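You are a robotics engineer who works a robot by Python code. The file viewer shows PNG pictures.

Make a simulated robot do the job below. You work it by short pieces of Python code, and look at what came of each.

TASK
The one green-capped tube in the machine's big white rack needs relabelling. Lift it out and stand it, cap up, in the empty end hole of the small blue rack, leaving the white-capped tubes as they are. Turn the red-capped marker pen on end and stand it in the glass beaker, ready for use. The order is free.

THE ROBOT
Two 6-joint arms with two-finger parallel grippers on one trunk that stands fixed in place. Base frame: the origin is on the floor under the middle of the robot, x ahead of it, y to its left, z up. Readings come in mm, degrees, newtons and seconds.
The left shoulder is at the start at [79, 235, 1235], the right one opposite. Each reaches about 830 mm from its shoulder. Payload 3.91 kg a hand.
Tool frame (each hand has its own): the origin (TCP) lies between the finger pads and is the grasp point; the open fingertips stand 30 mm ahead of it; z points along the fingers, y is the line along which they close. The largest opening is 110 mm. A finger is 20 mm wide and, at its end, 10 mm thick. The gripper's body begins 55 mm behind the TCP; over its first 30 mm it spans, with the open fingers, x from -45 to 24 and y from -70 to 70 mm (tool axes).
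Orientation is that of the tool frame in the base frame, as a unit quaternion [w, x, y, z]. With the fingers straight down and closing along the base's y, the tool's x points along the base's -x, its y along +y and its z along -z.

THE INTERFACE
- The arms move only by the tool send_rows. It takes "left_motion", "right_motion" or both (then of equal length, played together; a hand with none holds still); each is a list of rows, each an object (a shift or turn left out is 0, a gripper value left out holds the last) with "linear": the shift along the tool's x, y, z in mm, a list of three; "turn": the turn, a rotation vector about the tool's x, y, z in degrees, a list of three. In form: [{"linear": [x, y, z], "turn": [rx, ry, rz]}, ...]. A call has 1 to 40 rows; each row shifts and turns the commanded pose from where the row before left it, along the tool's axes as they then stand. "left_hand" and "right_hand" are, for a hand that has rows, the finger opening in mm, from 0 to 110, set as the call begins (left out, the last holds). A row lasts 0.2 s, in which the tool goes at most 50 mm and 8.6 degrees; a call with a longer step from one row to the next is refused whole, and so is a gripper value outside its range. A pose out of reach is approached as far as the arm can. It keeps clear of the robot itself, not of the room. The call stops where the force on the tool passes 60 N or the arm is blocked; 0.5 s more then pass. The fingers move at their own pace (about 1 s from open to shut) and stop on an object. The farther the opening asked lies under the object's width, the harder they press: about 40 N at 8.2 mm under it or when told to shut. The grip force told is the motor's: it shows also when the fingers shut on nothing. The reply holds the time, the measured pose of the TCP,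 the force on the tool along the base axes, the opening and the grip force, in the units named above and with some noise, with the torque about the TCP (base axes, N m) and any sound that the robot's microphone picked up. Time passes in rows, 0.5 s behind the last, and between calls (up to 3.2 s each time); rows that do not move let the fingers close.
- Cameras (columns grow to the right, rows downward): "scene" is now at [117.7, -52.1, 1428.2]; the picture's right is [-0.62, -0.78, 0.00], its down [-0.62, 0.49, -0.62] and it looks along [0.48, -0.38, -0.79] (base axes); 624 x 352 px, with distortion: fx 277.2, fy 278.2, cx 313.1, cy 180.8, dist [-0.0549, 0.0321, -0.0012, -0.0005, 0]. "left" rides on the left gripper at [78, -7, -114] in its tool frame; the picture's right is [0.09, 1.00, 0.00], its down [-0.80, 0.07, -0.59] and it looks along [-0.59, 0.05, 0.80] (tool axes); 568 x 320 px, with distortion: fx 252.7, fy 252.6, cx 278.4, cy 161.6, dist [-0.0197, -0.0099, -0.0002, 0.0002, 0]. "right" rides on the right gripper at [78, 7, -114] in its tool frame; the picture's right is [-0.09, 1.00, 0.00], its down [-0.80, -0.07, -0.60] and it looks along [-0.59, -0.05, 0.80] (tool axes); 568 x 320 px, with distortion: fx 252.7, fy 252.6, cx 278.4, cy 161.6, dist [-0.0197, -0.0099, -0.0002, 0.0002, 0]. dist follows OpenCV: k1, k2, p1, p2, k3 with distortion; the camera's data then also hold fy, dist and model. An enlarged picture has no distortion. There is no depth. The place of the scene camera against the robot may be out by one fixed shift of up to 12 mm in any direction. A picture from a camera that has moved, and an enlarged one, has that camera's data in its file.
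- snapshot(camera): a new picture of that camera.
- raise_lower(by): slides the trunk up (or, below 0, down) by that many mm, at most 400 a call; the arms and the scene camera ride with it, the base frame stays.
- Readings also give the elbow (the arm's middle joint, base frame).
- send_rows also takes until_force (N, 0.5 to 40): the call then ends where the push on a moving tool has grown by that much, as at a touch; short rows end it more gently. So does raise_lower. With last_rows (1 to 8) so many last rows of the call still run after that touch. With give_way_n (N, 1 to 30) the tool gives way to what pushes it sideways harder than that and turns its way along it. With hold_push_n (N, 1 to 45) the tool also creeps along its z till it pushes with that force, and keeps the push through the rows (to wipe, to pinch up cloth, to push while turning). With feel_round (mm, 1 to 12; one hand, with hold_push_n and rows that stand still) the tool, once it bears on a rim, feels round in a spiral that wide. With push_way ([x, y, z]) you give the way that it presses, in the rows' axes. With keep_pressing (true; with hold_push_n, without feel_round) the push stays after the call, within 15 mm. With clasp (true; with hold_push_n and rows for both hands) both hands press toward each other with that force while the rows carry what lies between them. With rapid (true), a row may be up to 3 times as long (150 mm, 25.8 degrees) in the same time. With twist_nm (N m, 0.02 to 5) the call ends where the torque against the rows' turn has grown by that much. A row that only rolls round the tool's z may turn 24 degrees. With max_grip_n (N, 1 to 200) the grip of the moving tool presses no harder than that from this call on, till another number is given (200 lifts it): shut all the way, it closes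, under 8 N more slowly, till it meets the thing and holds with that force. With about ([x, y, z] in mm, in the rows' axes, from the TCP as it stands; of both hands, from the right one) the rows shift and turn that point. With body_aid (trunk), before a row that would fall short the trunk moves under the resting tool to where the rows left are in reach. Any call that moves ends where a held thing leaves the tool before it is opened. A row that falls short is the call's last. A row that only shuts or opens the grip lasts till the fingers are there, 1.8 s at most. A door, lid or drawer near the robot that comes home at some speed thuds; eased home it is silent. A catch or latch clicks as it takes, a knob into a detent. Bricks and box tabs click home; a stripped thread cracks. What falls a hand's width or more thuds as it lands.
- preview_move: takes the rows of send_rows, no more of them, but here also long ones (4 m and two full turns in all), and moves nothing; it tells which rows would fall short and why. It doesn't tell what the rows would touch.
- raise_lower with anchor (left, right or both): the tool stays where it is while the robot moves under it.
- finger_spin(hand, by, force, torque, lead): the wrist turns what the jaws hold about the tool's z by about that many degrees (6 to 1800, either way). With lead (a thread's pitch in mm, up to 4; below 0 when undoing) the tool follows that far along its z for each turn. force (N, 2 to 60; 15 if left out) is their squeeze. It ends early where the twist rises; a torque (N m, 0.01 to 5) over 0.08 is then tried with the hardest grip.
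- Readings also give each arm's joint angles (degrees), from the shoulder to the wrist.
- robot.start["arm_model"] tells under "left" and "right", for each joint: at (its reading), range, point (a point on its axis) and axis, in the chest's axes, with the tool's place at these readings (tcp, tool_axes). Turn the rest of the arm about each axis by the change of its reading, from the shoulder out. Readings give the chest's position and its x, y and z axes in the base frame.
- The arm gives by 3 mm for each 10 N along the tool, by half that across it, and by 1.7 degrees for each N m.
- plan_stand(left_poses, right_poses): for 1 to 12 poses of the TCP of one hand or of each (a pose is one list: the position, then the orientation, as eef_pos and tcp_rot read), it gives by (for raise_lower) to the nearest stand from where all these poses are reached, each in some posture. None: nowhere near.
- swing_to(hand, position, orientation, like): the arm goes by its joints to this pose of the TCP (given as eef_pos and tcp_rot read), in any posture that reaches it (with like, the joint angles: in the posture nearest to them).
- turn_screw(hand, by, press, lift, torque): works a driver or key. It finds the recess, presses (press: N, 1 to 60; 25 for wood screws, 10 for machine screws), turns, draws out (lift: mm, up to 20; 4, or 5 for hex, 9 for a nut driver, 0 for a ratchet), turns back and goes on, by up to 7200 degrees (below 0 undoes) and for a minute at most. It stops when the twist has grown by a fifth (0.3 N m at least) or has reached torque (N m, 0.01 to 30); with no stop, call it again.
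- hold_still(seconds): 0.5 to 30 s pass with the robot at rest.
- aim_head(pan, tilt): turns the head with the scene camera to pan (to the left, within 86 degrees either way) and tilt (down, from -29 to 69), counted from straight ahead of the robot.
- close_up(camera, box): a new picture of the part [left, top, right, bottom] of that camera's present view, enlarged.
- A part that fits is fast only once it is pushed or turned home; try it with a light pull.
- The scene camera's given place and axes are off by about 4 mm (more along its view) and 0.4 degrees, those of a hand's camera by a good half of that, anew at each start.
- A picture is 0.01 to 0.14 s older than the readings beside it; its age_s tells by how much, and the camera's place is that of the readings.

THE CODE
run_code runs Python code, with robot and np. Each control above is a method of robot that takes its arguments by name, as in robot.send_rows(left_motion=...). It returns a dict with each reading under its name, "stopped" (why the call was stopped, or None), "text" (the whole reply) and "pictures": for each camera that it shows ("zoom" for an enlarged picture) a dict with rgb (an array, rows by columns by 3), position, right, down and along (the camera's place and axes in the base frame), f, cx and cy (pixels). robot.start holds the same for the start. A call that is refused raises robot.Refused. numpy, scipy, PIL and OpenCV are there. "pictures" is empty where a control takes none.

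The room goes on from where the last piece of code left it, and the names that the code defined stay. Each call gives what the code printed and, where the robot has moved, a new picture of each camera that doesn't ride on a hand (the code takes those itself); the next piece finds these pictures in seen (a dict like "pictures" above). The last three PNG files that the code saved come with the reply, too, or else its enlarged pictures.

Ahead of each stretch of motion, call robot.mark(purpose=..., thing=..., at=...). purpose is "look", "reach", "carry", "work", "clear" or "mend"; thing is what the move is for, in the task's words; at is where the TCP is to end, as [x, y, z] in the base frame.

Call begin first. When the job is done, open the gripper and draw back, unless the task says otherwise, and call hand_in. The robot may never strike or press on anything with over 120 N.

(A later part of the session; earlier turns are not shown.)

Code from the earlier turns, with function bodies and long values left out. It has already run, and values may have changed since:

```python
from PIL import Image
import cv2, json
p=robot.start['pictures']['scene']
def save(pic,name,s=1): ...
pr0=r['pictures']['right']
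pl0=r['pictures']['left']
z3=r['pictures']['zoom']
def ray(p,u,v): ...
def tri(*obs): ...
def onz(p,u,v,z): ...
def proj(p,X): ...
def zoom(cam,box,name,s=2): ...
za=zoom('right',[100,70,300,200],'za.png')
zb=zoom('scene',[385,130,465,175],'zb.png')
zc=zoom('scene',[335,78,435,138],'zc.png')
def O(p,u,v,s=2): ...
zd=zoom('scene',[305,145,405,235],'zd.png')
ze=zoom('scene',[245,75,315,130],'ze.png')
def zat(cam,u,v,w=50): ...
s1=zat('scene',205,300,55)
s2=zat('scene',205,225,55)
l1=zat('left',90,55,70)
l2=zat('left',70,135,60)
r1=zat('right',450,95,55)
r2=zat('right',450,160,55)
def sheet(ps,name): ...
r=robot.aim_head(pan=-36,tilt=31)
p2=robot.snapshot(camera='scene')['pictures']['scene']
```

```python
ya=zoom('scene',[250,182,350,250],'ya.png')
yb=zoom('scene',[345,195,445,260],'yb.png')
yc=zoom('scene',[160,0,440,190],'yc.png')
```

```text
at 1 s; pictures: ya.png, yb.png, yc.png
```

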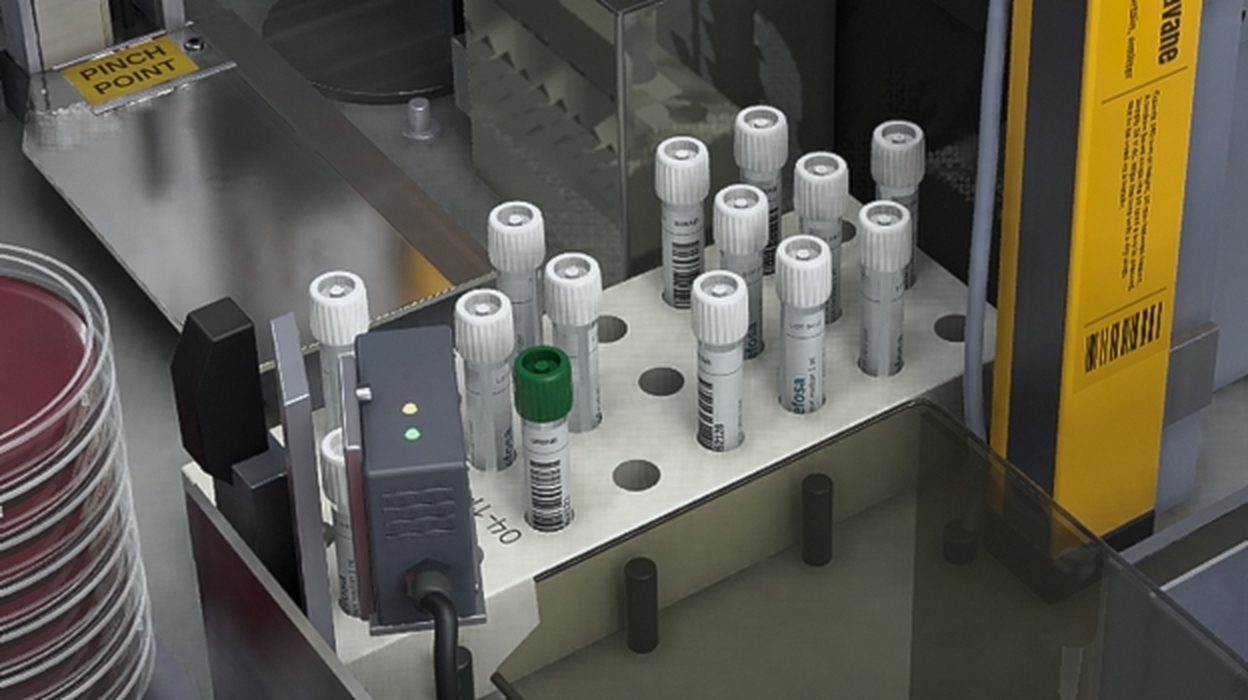

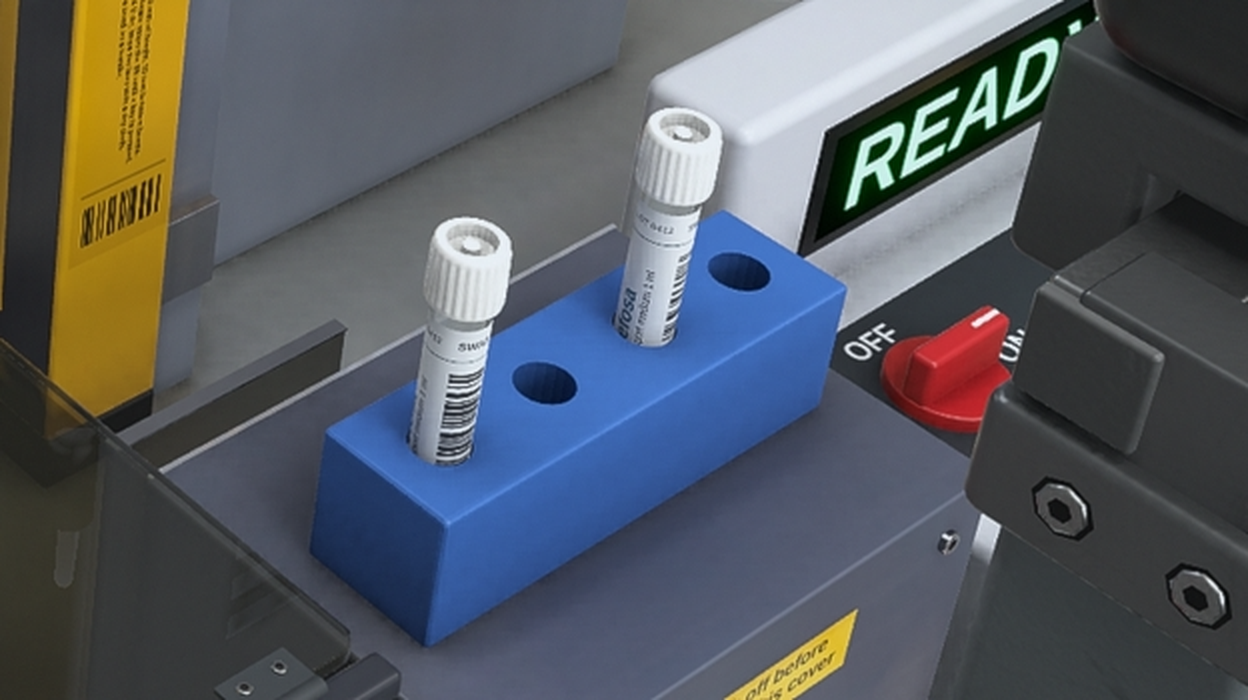

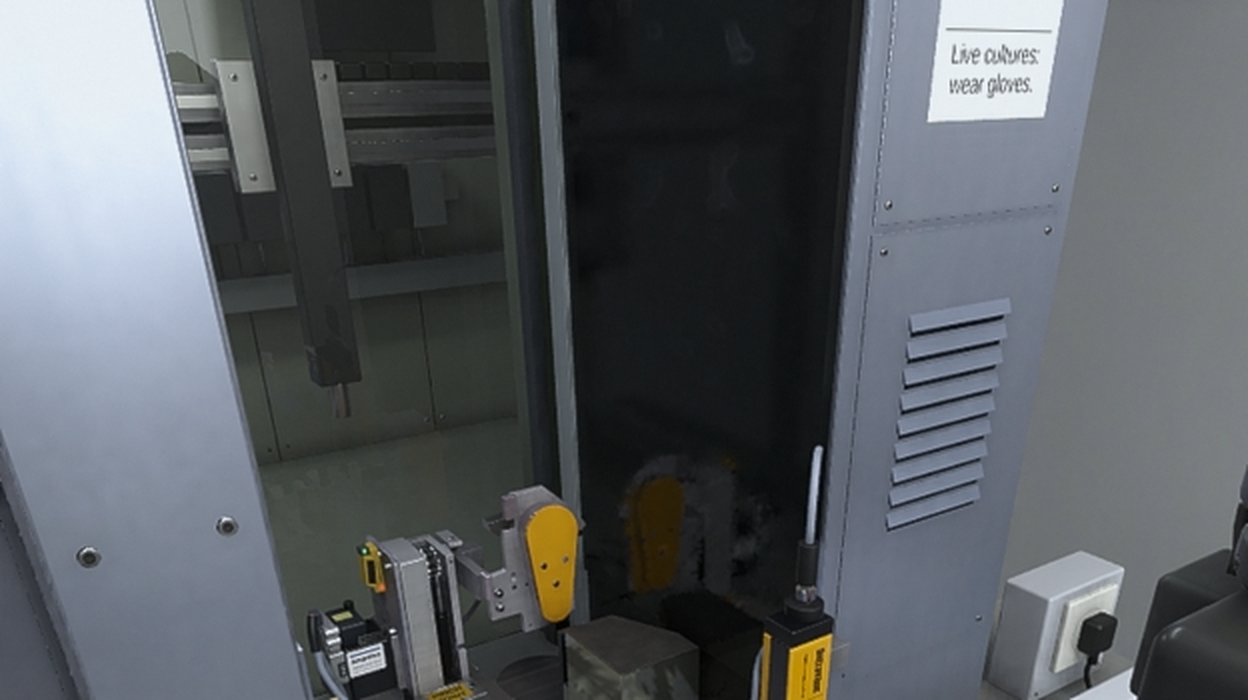

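```python
from scipy.optimize import least_squares
from scipy.spatial.transform import Rotation as Rot
OBS={}
def add(name,cam,pic,u,v,s=2,off=(0,0),sig=1.0):
    u=(u-off[0]+0.5)/s-0.5; v=(v-off[1]+0.5)/s-0.5
    o,d=ray(pic,u,v); R=np.array([pic['right'],pic['down'],pic['along']]).T
    dc=R.T@d
    OBS.setdefault(name,[]).append((cam,o,R,dc/dc[2],np.hypot(sig*0.8/pic['f'],0.0005)))
TAB=set()
def A1(name,cam,pic,u,v,i): add(name,cam,pic,u,v,1,((i%2)*624,(i//2)*352))
A1('ts1','scene',s1,521,167,0);A1('ts1','left',l1,99,412,2);A1('ts1','right',r1,112.5,789,4)
A1('st1','scene',s1,192,218,0);A1('st1','left',l1,406,581,2);A1('st1','right',r1,319,896,4)
A1('st2','scene',s1,146,179,0);A1('st2','left',l1,441,637,2);A1('st2','right',r1,320,942,4)
A1('sp1','scene',s2,839,291,1);A1('sp1','left',l2,1074,505,3)
A1('sp2','scene',s2,989,312,1);A1('sp2','left',l2,925,398,3)
A1('ps1','scene',s2,983,56,1);A1('ps1','left',l2,856,616,3)
add('ts2','right',za,270,170);add('ts2','scene',zb,728,474)
TAB|={'ts1','st1','st2','sp1','sp2','ts2'}
add('pans','right',za,223,233);add('pans','scene',zb,749,291)
add('ring','right',za,280,211,sig=2);add('ring','scene',zb,668,398,sig=4)
add('btc','right',za,635,545,sig=1.5);add('btc','scene',zc,438,516);add('btc','scene',yb,447,523)
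add('bbc','right',za,653,490,sig=1.5);add('bbc','scene',zc,412,657);add('bbc','scene',yb,428,647)
add('h2','right',za,520,591,sig=1.5);add('h2','scene',zc,553,369);add('h2','scene',yb,545,383)
add('h4','scene',zc,776,245);add('h4','scene',yb,739,272)
add('lab','right',za,568,370,sig=2);add('lab','scene',zb,17,283)
add('bs1','right',za,672,292);add('bs1','scene',zd,759,198)
add('bs2','right',za,634,391);add('bs2','scene',zd,805,21)
add('gs1','right',za,1047,412);add('gs1','scene',zd,318,233)
add('gs2','right',za,730,436);add('gs2','scene',zd,661,24)
add('hs1','right',za,1018,494);add('hs1','scene',zd,325,94)
add('hs2','right',za,993,495);add('hs2','scene',zd,354,77)
add('hs3','right',za,779,510);add('hs3','scene',zc,212,695);add('hs3','scene',yb,244,688)
add('hs4','right',za,754,511);add('hs4','scene',zc,251,674);add('hs4','scene',yb,279,667)
pairs={'green':((633,325),(542,363)),'w1':((555,260),(482,309)),'w2':((666,210),(572,272)),'w3':((589,147),(516,220)),'w4':((858,228),(719,290)),'w5':((964,180),(803,254)),'w6':((1069,133),(884,219)),'w7':((363,243),(337,290)),
'e1':((763,480),(636,475)),'e2':((790,365),(661,381)),'led1':((461,348),(409,408)),'led2':((467,378),(412,434))}
for k,(a,b) in pairs.items(): add(k,'scene',ze,*a); add(k,'scene',ya,*b)
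CAMS=['scene','left','right']
CAL={c:np.zeros(6) for c in CAMS}; CAL['sh']=np.zeros(3)
def corr(cam,o,R,cal):
    c=cal[cam]; o2=o+R@c[:3]+(cal['sh'] if cam=='scene' else 0)
    return o2,R@Rot.from_rotvec(np.radians(c[3:])).as_matrix()
def tri0(obs,cal):
    A=np.zeros((3,3));b=np.zeros(3)
    for cam,o,R,dc,sg in obs:
        o2,R2=corr(cam,o,R,cal); d=R2@dc; d/=np.linalg.norm(d); M=np.eye(3)-np.outer(d,d);A+=M;b+=M@o2
    return np.linalg.solve(A,b)
EXTRA=[]
def BA(verbose=True):
    global CAL,P
    names=[n for n in OBS if len(OBS[n])>=2]
    x0=np.concatenate([CAL[c] for c in CAMS]+[CAL['sh'],[860]]+[tri0(OBS[n],CAL) for n in names])
    def un(x):
        cal={c:x[6*i:6*i+6] for i,c in enumerate(CAMS)}; cal['sh']=x[18:21]
        return cal,x[21],{n:x[22+3*i:25+3*i] for i,n in enumerate(names)}
    def res(x):
        cal,zt,PP=un(x); r=[]
        r+=list(cal['scene']/[2.5,2.5,4.5,.3,.3,.3]); r+=list(cal['sh']/6)
        for c in ('left','right'): r+=list(cal[c]/[1.5,1.5,2.5,.2,.2,.2])
        RR={c:Rot.from_rotvec(np.radians(cal[c][3:])).as_matrix() for c in CAMS}
        for n in names:
            for cam,o,R,dc,sg in OBS[n]:
                o2=o+R@cal[cam][:3]+(cal['sh'] if cam=='scene' else 0)
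                q=(R@RR[cam]).T@(PP[n]-o2); r+=list((q[:2]/q[2]-dc[:2])/sg)
            if n in TAB: r.append((PP[n][2]-zt)/0.6)
        for f in EXTRA: r+=list(f(PP,cal,zt))
        return np.array(r)
    s=least_squares(res,x0,loss='soft_l1',f_scale=2)
    CAL,zt,P=un(s.x); cov=np.linalg.pinv(s.jac.T@s.jac); sd=np.sqrt(np.diag(cov))
    print('cost',2*s.cost,'n',len(s.fun)-len(x0),'table',zt.round(1),{k:v.round(2) for k,v in CAL.items()})
    for i,n in enumerate(names):
        if verbose is True or (verbose and n in verbose):
            e=[]
            for cam,o,R,dc,sg in OBS[n]:
                o2,R2=corr(cam,o,R,CAL); q=R2.T@(P[n]-o2); e.append(round(float(np.linalg.norm(q[:2]-dc[:2]*q[2])),1))
            print(n,P[n].round(1),sd[22+3*i:25+3*i].round(1),e)
BA()
```

```text
cost 25.423908468514163 n 55 table 858.2 {'scene': array([ 0.01,  1.17,  4.92,  0.15, -0.48, -0.25]), 'left': array([-0.28, -0.41,  0.91,  0.12,  0.06, -0.02]), 'right': array([ 0.06,  0.64, -0.71,  0.09, -0.25,  0.07]), 'sh': array([-4.16,  4.45, -1.17])}
ts1 [319.  -30.  857.8] [2.1 1.8 3.4] [0.2, 0.1, 0.3]
st1 [374.4  69.7 858.5] [2.2 1.7 3.5] [0.2, 0.3, 0.4]
st2 [397.5  77.9 858.1] [2.3 1.7 3.5] [0.3, 0.3, 0.2]
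sp1 [492.5  11.7 858.3] [2.8 1.8 3.5] [0.1, 0.1]
sp2 [447.7 -31.3 858.4] [2.6 1.9 3.5] [0.1, 0.1]
ps1 [540.7 -79.9 883. ] [3.1 2.1 3.6] [0.0, 0.0]
ts2 [ 319.6 -622.5  858.1] [2.4 4.9 3.5] [0.4, 0.2]
pans [ 339.7 -645.9  874.3] [2.9 5.9 5. ] [0.9, 0.3]
ring [ 335.7 -621.9  865.3] [3.5 6.8 6.9] [0.7, 0.5]
btc [ 425.2 -449.9 1011.4] [2.9 3.3 3.4] [0.7, 0.2, 0.1]
bbc [ 424.9 -450.1  974.7] [2.9 3.5 3.7] [0.8, 0.1, 0.1]
h2 [ 443.2 -501.1 1011.8] [3.1 3.8 3.5] [0.2, 0.1, 0.1]
h4 [ 441.2 -565.8 1014.7] [ 6.5 10.1  8.3] [0.0, 0.0]
lab [ 386.6 -484.7  938.5] [3.  4.2 4.4] [0.3, 0.0]
bs1 [ 386.5 -452.1  877. ] [2.8 3.5 4.2] [0.3, 0.2]
bs2 [ 386.  -451.6  960.2] [2.7 3.2 3.6] [0.1, 0.1]
gs1 [ 412.9 -286.   957.9] [2.6 2.3 3.4] [0.1, 0.1]
gs2 [ 413.  -418.1  958.3] [2.8 3.  3.5] [0.0, 0.0]
hs1 [ 428.  -300.2  992.2] [2.7 2.3 3.2] [0.3, 0.2]
hs2 [ 427.6 -310.1  992.5] [2.7 2.3 3.2] [0.5, 0.3]
hs3 [ 429.  -396.3  991.6] [2.7 2.8 3.2] [1.0, 0.4, 0.1]
hs4 [ 428.9 -406.5  991.4] [2.7 2.9 3.2] [1.2, 0.3, 0.1]
green [ 677.3 -370.6  962.1] [12.9  7.9 11.1] [0.1, 0.1]
w1 [ 709.3 -370.7  961. ] [14.   8.1 11.5] [0.2, 0.3]
w2 [ 707.6 -399.7  962.6] [13.9  8.7 11.4] [0.0, 0.0]
w3 [ 742.7 -401.8  959.7] [15.2  9.1 11.8] [0.1, 0.1]
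w4 [ 677.6 -430.9  960.8] [12.9  9.2 11.1] [0.1, 0.1]
w5 [ 678.5 -461.5  960.1] [12.9  9.9 11.1] [0.0, 0.0]
w6 [ 680.  -492.9  958.9] [13.  10.6 11.2] [0.1, 0.1]
w7 [ 745.7 -342.8  957.5] [15.4  7.8 12. ] [0.0, 0.0]
e1 [ 684.5 -405.   899.5] [13.7  9.1 13.1] [0.0, 0.1]
e2 [ 719.2 -437.1  897.4] [14.9 10.1 13.5] [0.0, 0.0]
led1 [ 594.  -287.3 1041.2] [9.9 5.3 8.3] [0.0, 0.0]
led2 [ 583.  -282.  1043.6] [9.6 5.1 8.2] [0.0, 0.0]
at 1 s; pictures: none, as the robot has not moved
```

```python
def cp(cam,pic):
    R=np.array([pic['right'],pic['down'],pic['along']]).T
    o,R2=corr(cam,np.array(pic['position'],float),R,CAL)
    q=dict(pic); q.update(position=o,right=R2[:,0],down=R2[:,1],along=R2[:,2]); return q
def S(pic,u,v,s=2): return O(cp('scene',pic),u,v,s)
def RR(pic,u,v,s=2): return O(cp('right',pic),u,v,s)
def onx(p,u,v,x,ax=0):
    o,d=ray(p,u,v); return (o+d*(x-o[ax])/d[ax]).round(1)
print('curtain top corner',tri(S(z3,830,229),S(yc,791,631)))
print('curtain top corner r',tri(S(z3,892,207),S(yc,833,618)))
print('curtain top corner l',tri(S(z3,793,211),S(yc,765,617)))
print('curtain base',onz(*S(ya,1052,602),858))
print('col screw',tri(S(z3,1109,223),S(yc,978,618)))
print('col base',onz(*S(yb,612,66),858),onz(*S(yb,216,263),858))
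print('yellow screws',tri(S(z3,454,154),S(yc,544,567)),tri(S(z3,475,185),S(yc,556,583)))
print('pinch',tri(S(z3,352,354),S(ya,167,37)))
print('box corner',tri(S(z3,586,325),S(ya,619,13)))
print('post base',onz(*S(p,419,422),858),onz(*S(p,478,391),858))
print('scanner far corners',tri(S(ze,507,246),S(ya,448,326)),tri(S(ze,388,262),S(ya,357,337)))
print('scanner near corner',tri(S(ze,538,415),S(ya,467,465)))
print('lid corner',tri(S(ze,1115,347),S(ya,918,399)),onz(*S(ya,918,399),990),onz(*S(ya,535,579),990))
print('knob',tri(S(ze,218,220),S(ya,232,296)))
print('pen',onz(*S(zb,214,498),867),onz(*S(zb,668,398),867),onz(*S(zb,898,346),867),onz(*RR(za,170,183),867),onz(*RR(za,280,211),867),onz(*RR(za,440,251),867))
print('edge',onz(*S(zb,600,680),858),onz(*S(zb,1240,210),858))
print('motor box base',onz(*S(zb,5,548),858),onz(*S(zb,310,345),858))
print('panel base',onz(*S(zb,720,330),858),onz(*S(zb,1170,10),858),onz(*RR(za,270,232),858))
print('panel top corner',tri(S(zb,776,112),RR(za,197,290)))
# beaker rim fit
rimS=[(600,190),(525,215),(490,275),(560,378),(630,388),(700,370),(735,305),(705,232),(655,199)]
rimR=[(895,201),(840,220),(811,275),(835,333),(900,359),(960,335),(950,215)]
def rr(x):
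    out=[]
    for f,pic,L in((S,zd,rimS),(RR,za,rimR)):
        for u,v in L:
            o,d=ray(*f(pic,u,v)); q=o+d*(x[2]-o[2])/d[2]; out.append(np.hypot(*(q[:2]-x[:2]))-x[3])
    return out
s=least_squares(rr,[340,-340,970,33]); print('beaker',s.x.round(1),np.round(s.fun,1))
print('dish top',onz(*S(p,571,365),990),tri(S(p,571,367),RR(pr0,683,319)))
```

```text
curtain top corner (array([ 601.3, -496. , 1107.2]), [0.0, 0.0])
curtain top corner r (array([ 592.8, -528.3, 1111.5]), [0.3, 0.3])
curtain top corner l (array([ 641.3, -506.1, 1098.1]), [0.4, 0.4])
curtain base [ 604.3 -501.3  858. ]
col screw (array([ 649.8, -780.5, 1008.5]), [0.1, 0.1])
col base [ 650.1 -802.4  858. ] [ 650.6 -612.1  858. ]
yellow screws (array([ 935.3, -474.1, 1035.6]), [0.1, 0.1]) (array([ 966.8, -503. ,  997.3]), [0.2, 0.2])
pinch (array([ 975.8, -392.5,  909.5]), [0.2, 0.2])
box corner (array([ 784.3, -467.2,  988.7]), [0.6, 0.6])
post base [547.4 -66.2 858. ] [ 544.  -144.7  858. ]
scanner far corners (array([ 615.8, -310.4, 1040.7]), [0.3, 0.3]) (array([ 622.4, -289.5, 1042.6]), [0.1, 0.1])
scanner near corner (array([ 569.4, -288. , 1041. ]), [0.2, 0.2])
lid corner (array([ 584.5, -430. ,  982.9]), [0.1, 0.1]) [ 577.8 -424.3  990. ] [ 577.7 -308.6  990. ]
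knob (array([ 663.2, -276.1, 1035.3]), [0.3, 0.3])
pen [ 368.5 -537.   867. ] [ 334.5 -619.9  867. ] [ 316.9 -663.4  867. ] [ 318.3 -664.   867. ] [ 335.7 -621.1  867. ] [ 361.6 -556.3  867. ]
edge [ 303.1 -565.2  858. ] [ 302.1 -754.7  858. ]
motor box base [ 387.5 -506.5  858. ] [ 387.2 -588.   858. ]
panel base [ 343.  -650.9  858. ] [ 343.4 -793.6  858. ] [ 349.2 -635.9  858. ]
panel top corner (array([ 346.3, -638.7,  917.3]), [0.2, 0.2])
beaker [ 349.9 -339.8  954.6   34.3] [ 0.8 -0.  -0.4  0.8 -0.1  0.8 -0.7 -0.3  0.8 -0.3 -0.4 -0.4  0.1  0.3
 -1.1  0.3]
dish top [ 414.9 -210.4  990. ] (array([ 409.1, -207.3,  993.7]), [1.0, 1.0])
at 1 s; pictures: none, as the robot has not moved
```

```python
ga=zoom('scene',[380,130,624,320],'ga.png')
gb=zoom('left',[40,90,220,230],'gb.png')
def quat2R(q): return Rot.from_quat([q[1],q[2],q[3],q[0]]).as_matrix()
def R2quat(R):
    x,y,z,w=Rot.from_matrix(R).as_quat(); return [float(w),float(x),float(y),float(z)]
last=r
Rr=quat2R(r['right_tcp_rot']); Pr=np.array(r['right_eef_pos'])
def boxedges(lo,hi):
    import itertools
    V=[np.array(v,float) for v in itertools.product(*zip(lo,hi))]
    return [(a,b) for i,a in enumerate(V) for b in V[i+1:] if (a!=b).sum()==1]
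def draw(pic,segs,name,s=2,col=(0,255,0)):
    im=cv2.resize(np.ascontiguousarray(pic['rgb']),None,fx=s,fy=s,interpolation=cv2.INTER_CUBIC)
    for sg in segs:
        a,b=sg[:2]; c=sg[2] if len(sg)>2 else col
        pts=[(proj(pic,a+(b-a)*t)+0.5)*s-0.5 for t in np.linspace(0,1,6)]
        cv2.polylines(im,[np.round(np.array(pts)*16).astype(np.int32)],False,c,1,cv2.LINE_AA,4)
    Image.fromarray(im).save(name)
G=[((-10,55,0),(10,65,30)),((-10,-65,0),(10,-55,30)),((-45,-70,-85),(24,70,-55))]
segs=[(Pr+Rr@a,Pr+Rr@b) for lo,hi in G for a,b in boxedges(lo,hi)]
draw(cp('scene',ga),segs,'ga.png')
Rl=quat2R(r['left_tcp_rot']); Pl=np.array(r['left_eef_pos'])
segs=[(Pl+Rl@a,Pl+Rl@b) for lo,hi in G for a,b in boxedges(lo,hi)]
draw(cp('left',gb),segs,'gb.png')
gc=robot.snapshot(camera='right')['pictures']['right']
segs=[(Pr+Rr@a,Pr+Rr@b) for lo,hi in G for a,b in boxedges(lo,hi)]
draw(cp('right',gc),segs,'gc.png')
```

```text
at 1 s; pictures: ga.png, gb.png, gc.png
```

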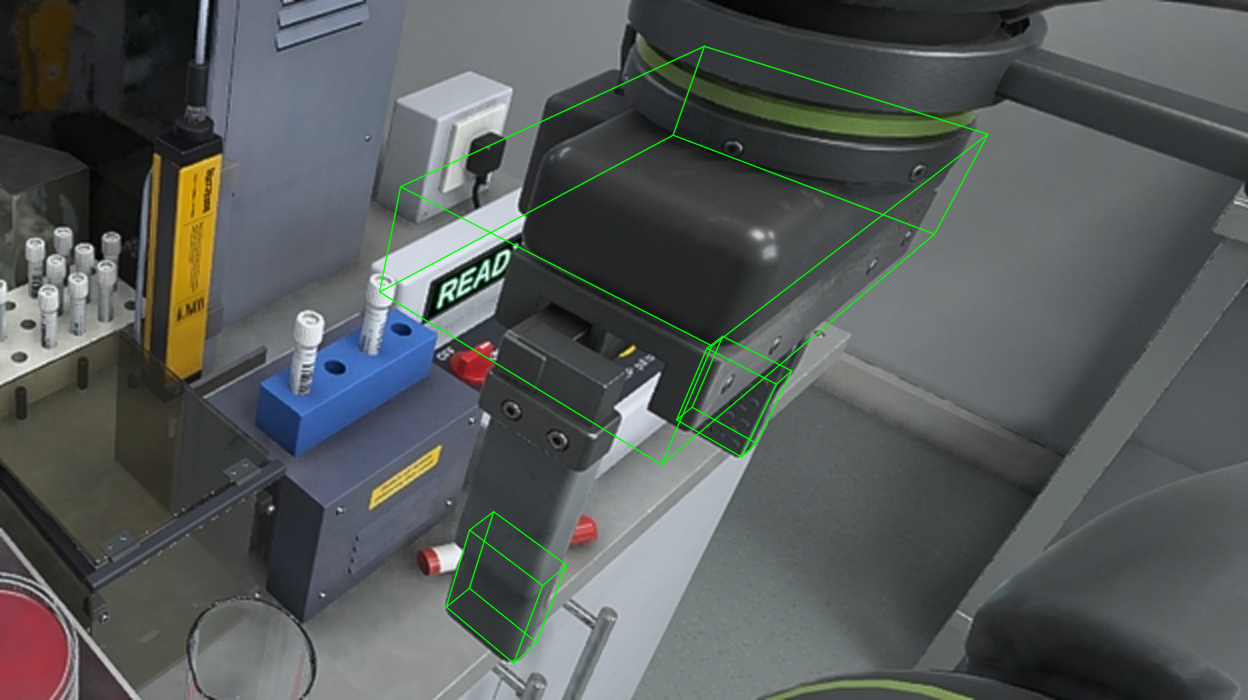

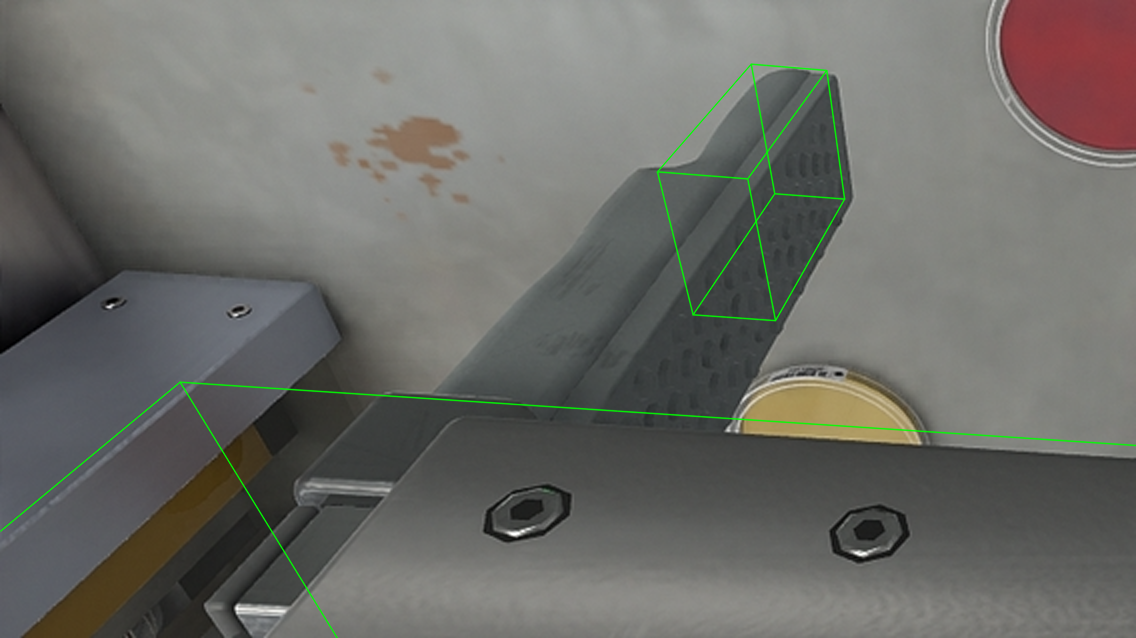

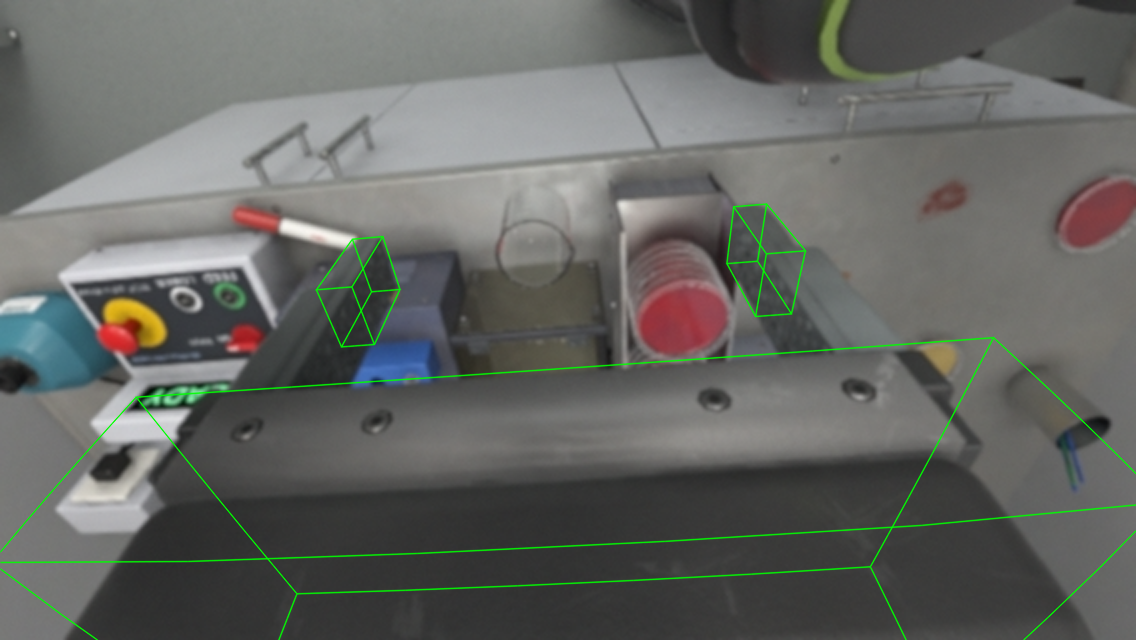

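```python
AM=robot.start['arm_model']['right']
at=np.array(AM['at']); pts=np.array(AM['point']); axs=np.array(AM['axis']); rng=np.array(AM['range'])
act=[0,1,3,4,5,6]
CH=np.array([1.3,0,1233.9]); CA=np.array(last['chest axes']).T
def fk(q,dz=0,full=False):
    R=np.eye(3);t=np.zeros(3);J=[]
    for i in range(7):
        J.append(R@pts[i]+t)
        if i==2: continue
        Ri=Rot.from_rotvec(axs[i]/np.linalg.norm(axs[i])*np.radians(q[i]-at[i])).as_matrix()
        t=R@(pts[i]-Ri@pts[i])+t; R=R@Ri
    c=CH+[0,0,dz]
    p_=CA@(R@np.array(AM['tcp'])+t)+c; R_=CA@R@np.array(AM['tool_axes']).T
    if full: return p_,R_,np.array([CA@j+c for j in J])
    return p_,R_
def ik(p_,R_,q0,dz=0):
    def f(x):
        q=np.zeros(7);q[act]=x; a,b=fk(q,dz)
        return np.r_[a-p_,200*Rot.from_matrix(b.T@R_).as_rotvec()]
    x0=np.clip(np.array(q0)[act],rng[act,0]+.01,rng[act,1]-.01)
    s=least_squares(f,x0,bounds=(rng[act,0],rng[act,1]),max_nfev=60)
    q=np.zeros(7);q[act]=s.x; return q,np.linalg.norm(s.fun)
q0=np.array(last['right_joint angles']); print(fk(q0,0,True))
def frame(z,x):
    z=np.array(z,float);z/=np.linalg.norm(z);x=np.array(x,float);x=x-z*(x@z);x/=np.linalg.norm(x)
    return np.array([x,np.cross(z,x),z]).T
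def down(yaw): # yaw: direction of tool x in the base plane
    return frame([0,0,-1],[np.cos(np.radians(yaw)),np.sin(np.radians(yaw)),0])
c=np.array([-0.373,-0.928,0]);Z=np.array([0,0,1.])
for dz in (0,-80,80):
    q=q0; print('dz',dz)
    for nm,p_,R_ in [('mid',[420,-350,1150],down(180)),('above',[677,-371,1080],down(180)),('tube',[677,-371,968],down(180)),('out',[520,-400,1150],down(200)),('blue up',[443,-568,1140],down(270)),('blue',[443,-568,1085],down(270)),('pen',[340,-610,890],frame(-Z,c)),('pen20',[337,-617,890],frame(-Z*.94-c*.34,c))]:
        q,e=ik(np.array(p_),R_,q,dz); print(nm,q.round(0),round(e,1),fk(q,dz,True)[2][3].round(0))
    qp=q
    for yaw in (-110,-90,-60,-30,0,30,60,90):
        a=np.radians(yaw);h=np.array([np.cos(a),np.sin(a),0]); R_=frame(h*.94-Z*.34,Z)
        q,e=ik(np.array([350,-340,970])-22*R_[:,2],R_,q,dz); print('beaker',yaw,q.round(0),round(e,1),fk(q,dz,True)[2][3].round(0))
```

```text
(array([ 201.03457931, -304.32078127, 1254.71125536]), array([[-1.00000413e+00,  3.80489218e-04,  5.28112824e-04],
       [ 3.81831061e-04,  1.00000002e+00,  2.11163824e-04],
       [-5.27972287e-04,  2.10884750e-04, -1.00000425e+00]]), array([[  79.20068   , -164.70012   , 1234.11816   ],
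       [  91.84487956, -233.2924411 , 1239.41245483],
       [  65.40593874, -322.72641686, 1287.72387864],
       [  17.29484519, -527.63350559, 1414.60187536],
       [  81.48047408, -461.03519216, 1435.72932121],
       [ 200.98970579, -304.31770752, 1444.71198039],
       [ 200.98727674, -304.38979272, 1389.71176391]]))
dz 0
mid [ -17.  147.    0.  119.  -38.   45. -167.] 30.9 [ 161. -429. 1513.]
above [ -35.  147.    0.  107.  -40.   11. -172.] 199.9 [ 221. -438. 1479.]
tube [ -51.  147.    0.   97. -145.  -21.  -70.] 216.8 [ 263. -450. 1432.]
out [ -41.  147.    0.   94. -164.  -40.  -64.] 117.4 [ 238. -442. 1463.]
blue up [ -66.  143.    0.   48. -164.  -82. -140.] 115.4 [ 270. -481. 1380.]
blue [ -66.  142.    0.   62. -164.  -63. -145.] 103.7 [ 266. -484. 1379.]
pen [ -66.  121.    0.  101. -164.   -0. -152.] 75.0 [ 164. -551. 1349.]
pen20 [ -66.  117.    0.   92. -164.  -24. -150.] 65.8 [ 142. -560. 1341.]
beaker -110 [ -40.  147.    0.  144. -115.   54. -172.] 209.7 [ 237. -441. 1464.]
beaker -90 [ -47.  147.    0.  144. -140.   57. -172.] 195.2 [ 254. -446. 1445.]
beaker -60 [ -55.  147.    0.  144. -164.   64. -172.] 168.5 [ 271. -453. 1420.]
beaker -30 [ -51.  147.    0.  144. -164.   60. -172.] 185.0 [ 263. -449. 1433.]
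beaker 0 [ -45.  147.    0.  144. -164.   53. -172.] 242.8 [ 250. -445. 1450.]
beaker 30 [ -37.  147.    0.  144. -164.   41. -172.] 317.6 [ 227. -439. 1473.]
beaker 60 [ -26.  147.    0.  144. -164.   25. -172.] 395.4 [ 192. -433. 1498.]
beaker 90 [ -12.  147.    0.  144. -164.    4. -172.] 469.2 [ 144. -427. 1519.]
dz -80
mid [  -6.  147.    0.  113.  -33.   60. -170.] 32.3 [ 122. -426. 1444.]
above [ -27.  147.    0.  104.  -36.   21. -172.] 191.2 [ 196. -433. 1416.]
tube [ -38.  147.    0.  108.  -42.    7. -172.] 205.9 [ 230. -440. 1390.]
out [ -12.  147.    0.  111.  -50.   44. -172.] 97.4 [ 144. -428. 1439.]
blue up [ -28.  144.    0.  121. -122.   42. -172.] 209.8 [ 195. -447. 1405.]
blue [ -37.  143.    0.  118. -128.   34. -172.] 185.5 [ 217. -458. 1382.]
pen [ -66.  130.    0.  104. -134.   11. -172.] 91.9 [ 210. -527. 1284.]
pen20 [ -66.  120.    0.   80. -164.  -44. -145.] 59.3 [ 157. -554. 1267.]
beaker -110 [ -31.  147.    0.  144. -106.   61. -172.] 195.3 [ 210. -436. 1407.]
beaker -90 [ -38.  147.    0.  144. -130.   61. -172.] 185.9 [ 231. -440. 1390.]
beaker -60 [ -50.  147.    0.  144. -164.   68. -172.] 164.9 [ 260. -448. 1358.]
beaker -30 [ -44.  147.    0.  144. -164.   61. -172.] 177.1 [ 247. -444. 1373.]
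beaker 0 [ -37.  147.    0.  144. -164.   51. -172.] 231.0 [ 226. -439. 1394.]
beaker 30 [ -26.  147.    0.  144. -164.   35. -172.] 301.0 [ 192. -433. 1418.]
beaker 60 [ -11.  147.    0.  144. -164.   15. -172.] 372.2 [ 142. -427. 1440.]
beaker 90 [   5.  147.    0.  144. -164.   -8. -172.] 438.8 [  80. -425. 1448.]
dz 80
mid [  24.   62.    0.  124.  -98.  115. -136.] 34.9 [ 199. -536. 1177.]
above [  55.   27.    0.   58. -155.  112. -172.] 35.0 [ 385. -352. 1167.]
tube [  49.   22.    0.   50. -161.   97. -172.] 43.5 [ 368. -333. 1128.]
out [  32.   54.    0.  104. -113.  115. -172.] 48.9 [ 247. -505. 1160.]
blue up [ -66.  142.    0.   68. -164.  -54. -147.] 95.7 [ 265. -485. 1459.]
blue [ -66.  141.    0.   81. -164.  -34. -151.] 74.3 [ 265. -486. 1459.]
pen [ -66.  120.    0.  106. -144.   10. -172.] 110.7 [ 158. -553. 1427.]
pen20 [ -66.  113.    0.   98. -164.  -13. -155.] 115.3 [ 120. -566. 1413.]
beaker -110 [ -52.  147.    0.  139. -126.   45. -165.] 234.8 [ 266. -450. 1509.]
beaker -90 [ -59.  147.    0.  144. -156.   58. -163.] 219.0 [ 278. -456. 1487.]
beaker -60 [ -60.  147.    0.  144. -164.   61. -172.] 193.7 [ 279. -456. 1486.]
beaker -30 [ -56.  147.    0.  144. -164.   58. -172.] 211.5 [ 273. -454. 1496.]
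beaker 0 [ -52.  147.    0.  144. -164.   53. -172.] 267.3 [ 264. -450. 1511.]
beaker 30 [ -45.  147.    0.  144. -164.   45. -172.] 341.5 [ 250. -445. 1530.]
beaker 60 [ -36.  147.    0.  144. -164.   32. -172.] 421.3 [ 226. -439. 1555.]
beaker 90 [ -25.  147.    0.  144. -164.   15. -172.] 499.3 [ 190. -432. 1579.]
at 1 s; pictures: none, as the robot has not moved
```

```python
axn=axs/np.maximum(np.linalg.norm(axs,axis=1,keepdims=True),1e-9)
def skew(a): return np.array([[0,-a[2],a[1]],[a[2],0,-a[0]],[-a[1],a[0],0]])
KK=[skew(a) for a in axn]; KK2=[k@k for k in KK]; TCP0=np.array(AM['tcp']); TA=np.array(AM['tool_axes']).T
def fkj(q,dz=0):
    R=CA.copy();t=CH+[0,0,dz];Jp=[];Ja=[]
    for i in act:
        Jp.append(R@pts[i]+t);Ja.append(R@axn[i]); th=np.radians(q[i]-at[i])
        Ri=np.eye(3)+np.sin(th)*KK[i]+(1-np.cos(th))*KK2[i]
        t=R@(pts[i]-Ri@pts[i])+t; R=R@Ri
    p_=R@TCP0+t; Jp=np.array(Jp);Ja=np.array(Ja)
    return p_,R@TA,np.vstack([np.cross(Ja,p_-Jp).T,200*Ja.T]),Jp
def rv(R): return cv2.Rodrigues(R)[0].ravel()
def ikf(p_,R_,q0,dz=0,n=40):
    q=np.array(q0,float)
    for it in range(n):
        a,b,J,_=fkj(q,dz); e=np.r_[p_-a,200*rv(R_@b.T)]
        if np.linalg.norm(e)<0.05: break
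        d=np.linalg.solve(J.T@J+np.eye(6)*(4+0.02*e@e),J.T@e); q[act]+=np.degrees(d)
    return q,np.linalg.norm(e)
def marg(q): return np.minimum(q[act]-rng[act,0],rng[act,1]-q[act]).min()
RS=np.random.RandomState(0)
def allik(p_,R_,dz=0,n=30,tol=-8):
    out=[]
    for k in range(n):
        q,e=ikf(np.array(p_,float),R_,RS.uniform(rng[:,0],rng[:,1]),dz)
        q=(q+180)%360-180
        if e<0.5 and marg(q)>tol and not any(np.abs(q-o).max()<3 for o in out): out.append(q)
    return sorted(out,key=lambda q:(round(q[1]/5),q[4]))
np.set_printoptions(suppress=True,linewidth=160)
for dz in (0,80,160):
    print('dz',dz)
    for nm,p_,R_ in [('start',[203,-304,1255+dz],down(180)),('mid',[420,-350,1150],down(180)),('above',[677,-371,1060],down(180)),('tube',[677,-371,968],down(180)),('out',[520,-400,1130],down(200)),('blue up',[443,-568,1130],down(270)),('blue',[443,-568,1085],down(270)),('pen',[340,-610,890],frame(-Z,c))]:
        print(nm,[(q[act].round(0).astype(int).tolist(),int(marg(q))) for q in allik(p_,R_,dz)])
print(robot.plan_stand(right_poses=[[677,-371,968]+R2quat(down(180)),[677,-371,1060]+R2quat(down(180))])['text'])
```

```text
dz 0
start [([68, 88, 145, -27, 114, -90], 0), ([68, 88, 145, 153, -114, 90], 0), ([46, 126, 144, -33, 91, -129], 0), ([46, 126, 144, 147, -92, 51], 0)]
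mid []
above [([64, 29, 49, -158, 116, 177], -4), ([64, 29, 49, 22, -116, -3], 0)]
tube [([58, 26, 46, -159, 106, 176], -3), ([58, 26, 46, 21, -106, -4], 9)]
out []
blue up [([30, 77, 87, -103, 118, 94], -2), ([30, 77, 87, 77, -118, -86], -2), ([-36, 136, 83, -38, 61, 75], 10), ([-36, 136, 83, 142, -61, -105], 10)]
blue [([24, 75, 88, -104, 112, 94], 2), ([24, 75, 88, 76, -112, -86], 2), ([-43, 138, 84, -34, 53, 72], 8), ([-43, 138, 84, 146, -53, -108], 8)]
pen [([-12, 75, 89, -104, 78, 108], 36), ([-12, 75, 89, 76, -78, -72], 36)]
dz 80
start [([68, 88, 145, -27, 114, -90], 0), ([68, 88, 145, 153, -114, 90], 0), ([46, 126, 144, -33, 92, -129], 0), ([46, 126, 144, 147, -92, 51], 0)]
mid []
above [([58, 26, 47, -159, 107, 176], -3), ([58, 26, 47, 21, -107, -4], 7)]
tube [([55, 23, 36, -161, 93, 173], -1), ([55, 23, 36, 19, -93, -7], 21)]
out []
blue up [([20, 73, 88, -107, 109, 93], 6), ([20, 73, 88, 73, -109, -87], 6), ([-50, 140, 84, -29, 47, 69], 6), ([-50, 140, 84, 151, -47, -111], 6)]
blue [([17, 69, 88, -111, 105, 92], 9), ([17, 69, 88, 69, -105, -88], 9), ([-59, 144, 83, -20, 41, 63], 3), ([-59, 144, 83, 159, -40, -117], 3)]
pen [([-8, 62, 81, -117, 78, 102], 36), ([-8, 62, 81, 63, -78, -78], 36)]
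dz 160
start [([68, 88, 145, -27, 114, -90], 0), ([68, 88, 145, 153, -114, 90], 0), ([46, 126, 144, -33, 92, -129], 0), ([46, 126, 144, 147, -92, 51], 0)]
mid []
above [([55, 24, 38, -160, 95, 174], -1), ([55, 24, 38, 20, -95, -6], 19)]
tube []
out [([31, 38, 94, -138, 123, 171], -7), ([31, 38, 94, 42, -123, -9], -7)]
blue up [([15, 66, 86, -114, 103, 90], 12), ([15, 66, 86, 66, -103, -90], 12), ([-66, 147, 81, -12, 36, 57], 0), ([-66, 147, 81, 168, -36, -123], -4)]
blue [([13, 61, 84, -119, 100, 88], 15), ([13, 61, 84, 61, -100, -92], 15)]
pen [([-3, 51, 68, -126, 74, 93], 38), ([-3, 51, 68, 54, -74, -87], 41)]
by: None
at 1 s; pictures: scene
```

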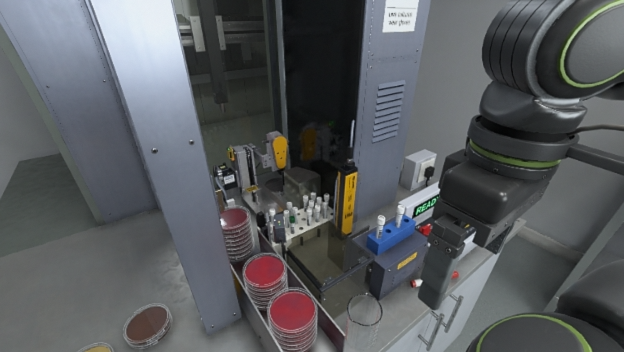

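```python
def lean(phi,psi):
    a=np.radians(psi);f=np.radians(phi);h=np.array([np.cos(a),np.sin(a),0])
    return frame(h*np.sin(f)-Z*np.cos(f),h*np.cos(f)+Z*np.sin(f))
def show(nm,p_,R_,dz=0,seeds=([50,30,0,60,-150,80,0],[20,70,0,90,-100,90,0],[20,50,0,120,-100,50,-50])):
    out=[]
    for s_ in seeds:
        q,e=ikf(np.array(p_,float),R_,s_,dz,60); q=(q+180)%360-180
        if e<0.5 and not any(np.abs(q-o).max()<3 for o in out): out.append(q)
    print(nm,[(q[act].round(0).astype(int).tolist(),int(marg(q)),fkj(q,dz)[3][2].round(0).tolist()) for q in out])
for phi in (20,30,40):
    for psi in (-15,0,15):
        R_=lean(phi,psi)
        for g in ([677,-371,952],[677,-371,1020],[600,-390,1110]):
            show(f'tube {phi} {psi} {g}',np.array(g)-20*R_[:,2],R_)
    for psi in (0,-30,-60,-90):
        R_=lean(phi,psi)
        for g in ([443,-568,1065],[443,-568,1120]):
            show(f'blue {phi} {psi} {g}',np.array(g)-20*R_[:,2],R_)
```

```text
tube 20 -15 [677, -371, 952] [([44, 26, 74, -161, 99, 17], 3, [343.0, -361.0, 1030.0])]
tube 20 -15 [677, -371, 1020] [([49, 29, 76, -158, 107, 18], 5, [362.0, -369.0, 1062.0])]
tube 20 -15 [600, -390, 1110] [([49, 40, 95, -143, 123, 27], -8, [343.0, -428.0, 1092.0])]
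tube 20 0 [677, -371, 952] [([43, 28, 73, -153, 97, 2], 10, [338.0, -374.0, 1034.0])]
tube 20 0 [677, -371, 1020] [([49, 31, 76, -151, 105, 4], 10, [357.0, -382.0, 1066.0])]
tube 20 0 [600, -390, 1110] [([48, 43, 94, -135, 120, 15], -4, [334.0, -443.0, 1098.0])]
tube 20 15 [677, -371, 952] [([44, 30, 70, -147, 96, -13], 17, [338.0, -384.0, 1041.0])]
tube 20 15 [677, -371, 1020] [([49, 33, 73, -144, 104, -10], 11, [356.0, -392.0, 1072.0])]
tube 20 15 [600, -390, 1110] [([48, 45, 92, -128, 117, 2], -1, [328.0, -454.0, 1104.0])]
blue 20 0 [443, -568, 1065] []
blue 20 0 [443, -568, 1120] []
blue 20 -30 [443, -568, 1065] [([-4, 100, 105, -96, 69, 47], 39, [96.0, -580.0, 1293.0])]
blue 20 -30 [443, -568, 1120] []
blue 20 -60 [443, -568, 1065] [([14, 81, 105, -115, 100, 75], 14, [135.0, -578.0, 1189.0]), ([-32, 133, 103, -78, 44, 81], 14, [176.0, -501.0, 1438.0])]
blue 20 -60 [443, -568, 1120] [([20, 85, 104, -110, 105, 74], 9, [144.0, -580.0, 1218.0]), ([-21, 129, 102, -76, 56, 76], 18, [143.0, -511.0, 1439.0])]
blue 20 -90 [443, -568, 1065] [([24, 69, 100, -127, 121, 96], -5, [187.0, -555.0, 1137.0]), ([-41, 144, 96, -63, 46, 102], 3, [229.0, -457.0, 1455.0])]
blue 20 -90 [443, -568, 1120] [([31, 72, 99, -124, 127, 95], -11, [203.0, -557.0, 1165.0]), ([-32, 141, 95, -63, 56, 99], 5, [198.0, -463.0, 1470.0])]
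tube 30 -15 [677, -371, 952] [([38, 26, 83, -164, 92, 19], 0, [316.0, -365.0, 1004.0])]
tube 30 -15 [677, -371, 1020] [([44, 29, 86, -161, 100, 20], 3, [339.0, -375.0, 1036.0])]
tube 30 -15 [600, -390, 1110] [([44, 42, 103, -145, 116, 29], -1, [322.0, -441.0, 1075.0])]
tube 30 0 [677, -371, 952] [([37, 29, 82, -153, 89, 5], 11, [309.0, -386.0, 1010.0])]
tube 30 0 [677, -371, 1020] [([43, 33, 85, -150, 97, 7], 14, [331.0, -397.0, 1042.0])]
tube 30 0 [600, -390, 1110] [([42, 46, 102, -133, 110, 19], 5, [305.0, -465.0, 1085.0])]
tube 30 15 [677, -371, 952] [([37, 32, 78, -142, 87, -11], 21, [308.0, -402.0, 1021.0])]
tube 30 15 [677, -371, 1020] [([43, 36, 81, -139, 95, -7], 20, [327.0, -413.0, 1051.0])]
tube 30 15 [600, -390, 1110] [([42, 50, 98, -123, 105, 5], 10, [294.0, -481.0, 1096.0])]
blue 30 0 [443, -568, 1065] []
blue 30 0 [443, -568, 1120] []
blue 30 -30 [443, -568, 1065] []
blue 30 -30 [443, -568, 1120] []
blue 30 -60 [443, -568, 1065] [([10, 82, 112, -124, 98, 80], 17, [125.0, -579.0, 1188.0]), ([-32, 132, 110, -100, 45, 101], 14, [173.0, -502.0, 1438.0])]
blue 30 -60 [443, -568, 1120] [([15, 88, 111, -117, 101, 79], 14, [130.0, -582.0, 1228.0]), ([-18, 126, 110, -94, 57, 91], 20, [133.0, -519.0, 1430.0])]
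blue 30 -90 [443, -568, 1065] [([25, 64, 105, -142, 126, 93], -10, [199.0, -542.0, 1110.0]), ([-43, 149, 101, -76, 46, 118], -1, [249.0, -435.0, 1461.0])]
blue 30 -90 [443, -568, 1120] [([31, 67, 104, -139, 131, 91], -16, [215.0, -547.0, 1141.0]), ([-33, 146, 100, -74, 55, 112], 1, [213.0, -443.0, 1479.0])]
tube 40 -15 [677, -371, 952] [([32, 25, 89, -168, 83, 20], -3, [289.0, -365.0, 981.0])]
tube 40 -15 [677, -371, 1020] [([38, 28, 93, -164, 92, 21], 0, [315.0, -378.0, 1011.0])]
tube 40 -15 [600, -390, 1110] [([39, 42, 111, -149, 108, 31], 7, [298.0, -450.0, 1057.0])]
tube 40 0 [677, -371, 952] [([31, 30, 88, -153, 79, 7], 10, [280.0, -394.0, 990.0])]
tube 40 0 [677, -371, 1020] [([37, 34, 92, -150, 87, 9], 14, [303.0, -408.0, 1020.0])]
tube 40 0 [600, -390, 1110] [([36, 50, 109, -133, 98, 22], 16, [273.0, -484.0, 1074.0])]
tube 40 15 [677, -371, 952] [([31, 34, 84, -139, 76, -10], 25, [277.0, -416.0, 1004.0])]
tube 40 15 [677, -371, 1020] [([37, 38, 88, -136, 84, -5], 28, [297.0, -430.0, 1034.0])]
tube 40 15 [600, -390, 1110] [([34, 55, 104, -120, 90, 8], 24, [256.0, -506.0, 1091.0])]
blue 40 0 [443, -568, 1065] []
blue 40 0 [443, -568, 1120] []
blue 40 -30 [443, -568, 1065] []
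blue 40 -30 [443, -568, 1120] []
blue 40 -60 [443, -568, 1065] [([7, 79, 118, -137, 99, 83], 16, [119.0, -578.0, 1172.0]), ([-34, 134, 116, -119, 48, 122], 12, [185.0, -495.0, 1441.0])]
blue 40 -60 [443, -568, 1120] [([12, 87, 118, -127, 99, 84], 15, [123.0, -583.0, 1225.0]), ([-19, 126, 116, -111, 60, 106], 20, [135.0, -520.0, 1429.0])]
blue 40 -90 [443, -568, 1065] [([24, 58, 109, -161, 130, 85], -14, [209.0, -523.0, 1079.0]), ([-46, 155, 104, -87, 47, 133], -7, [274.0, -408.0, 1461.0])]
blue 40 -90 [443, -568, 1120] [([31, 62, 108, -157, 135, 83], -19, [227.0, -531.0, 1113.0]), ([-36, 151, 105, -84, 55, 125], -3, [236.0, -419.0, 1484.0])]
at 1 s; pictures: none, as the robot has not moved
```

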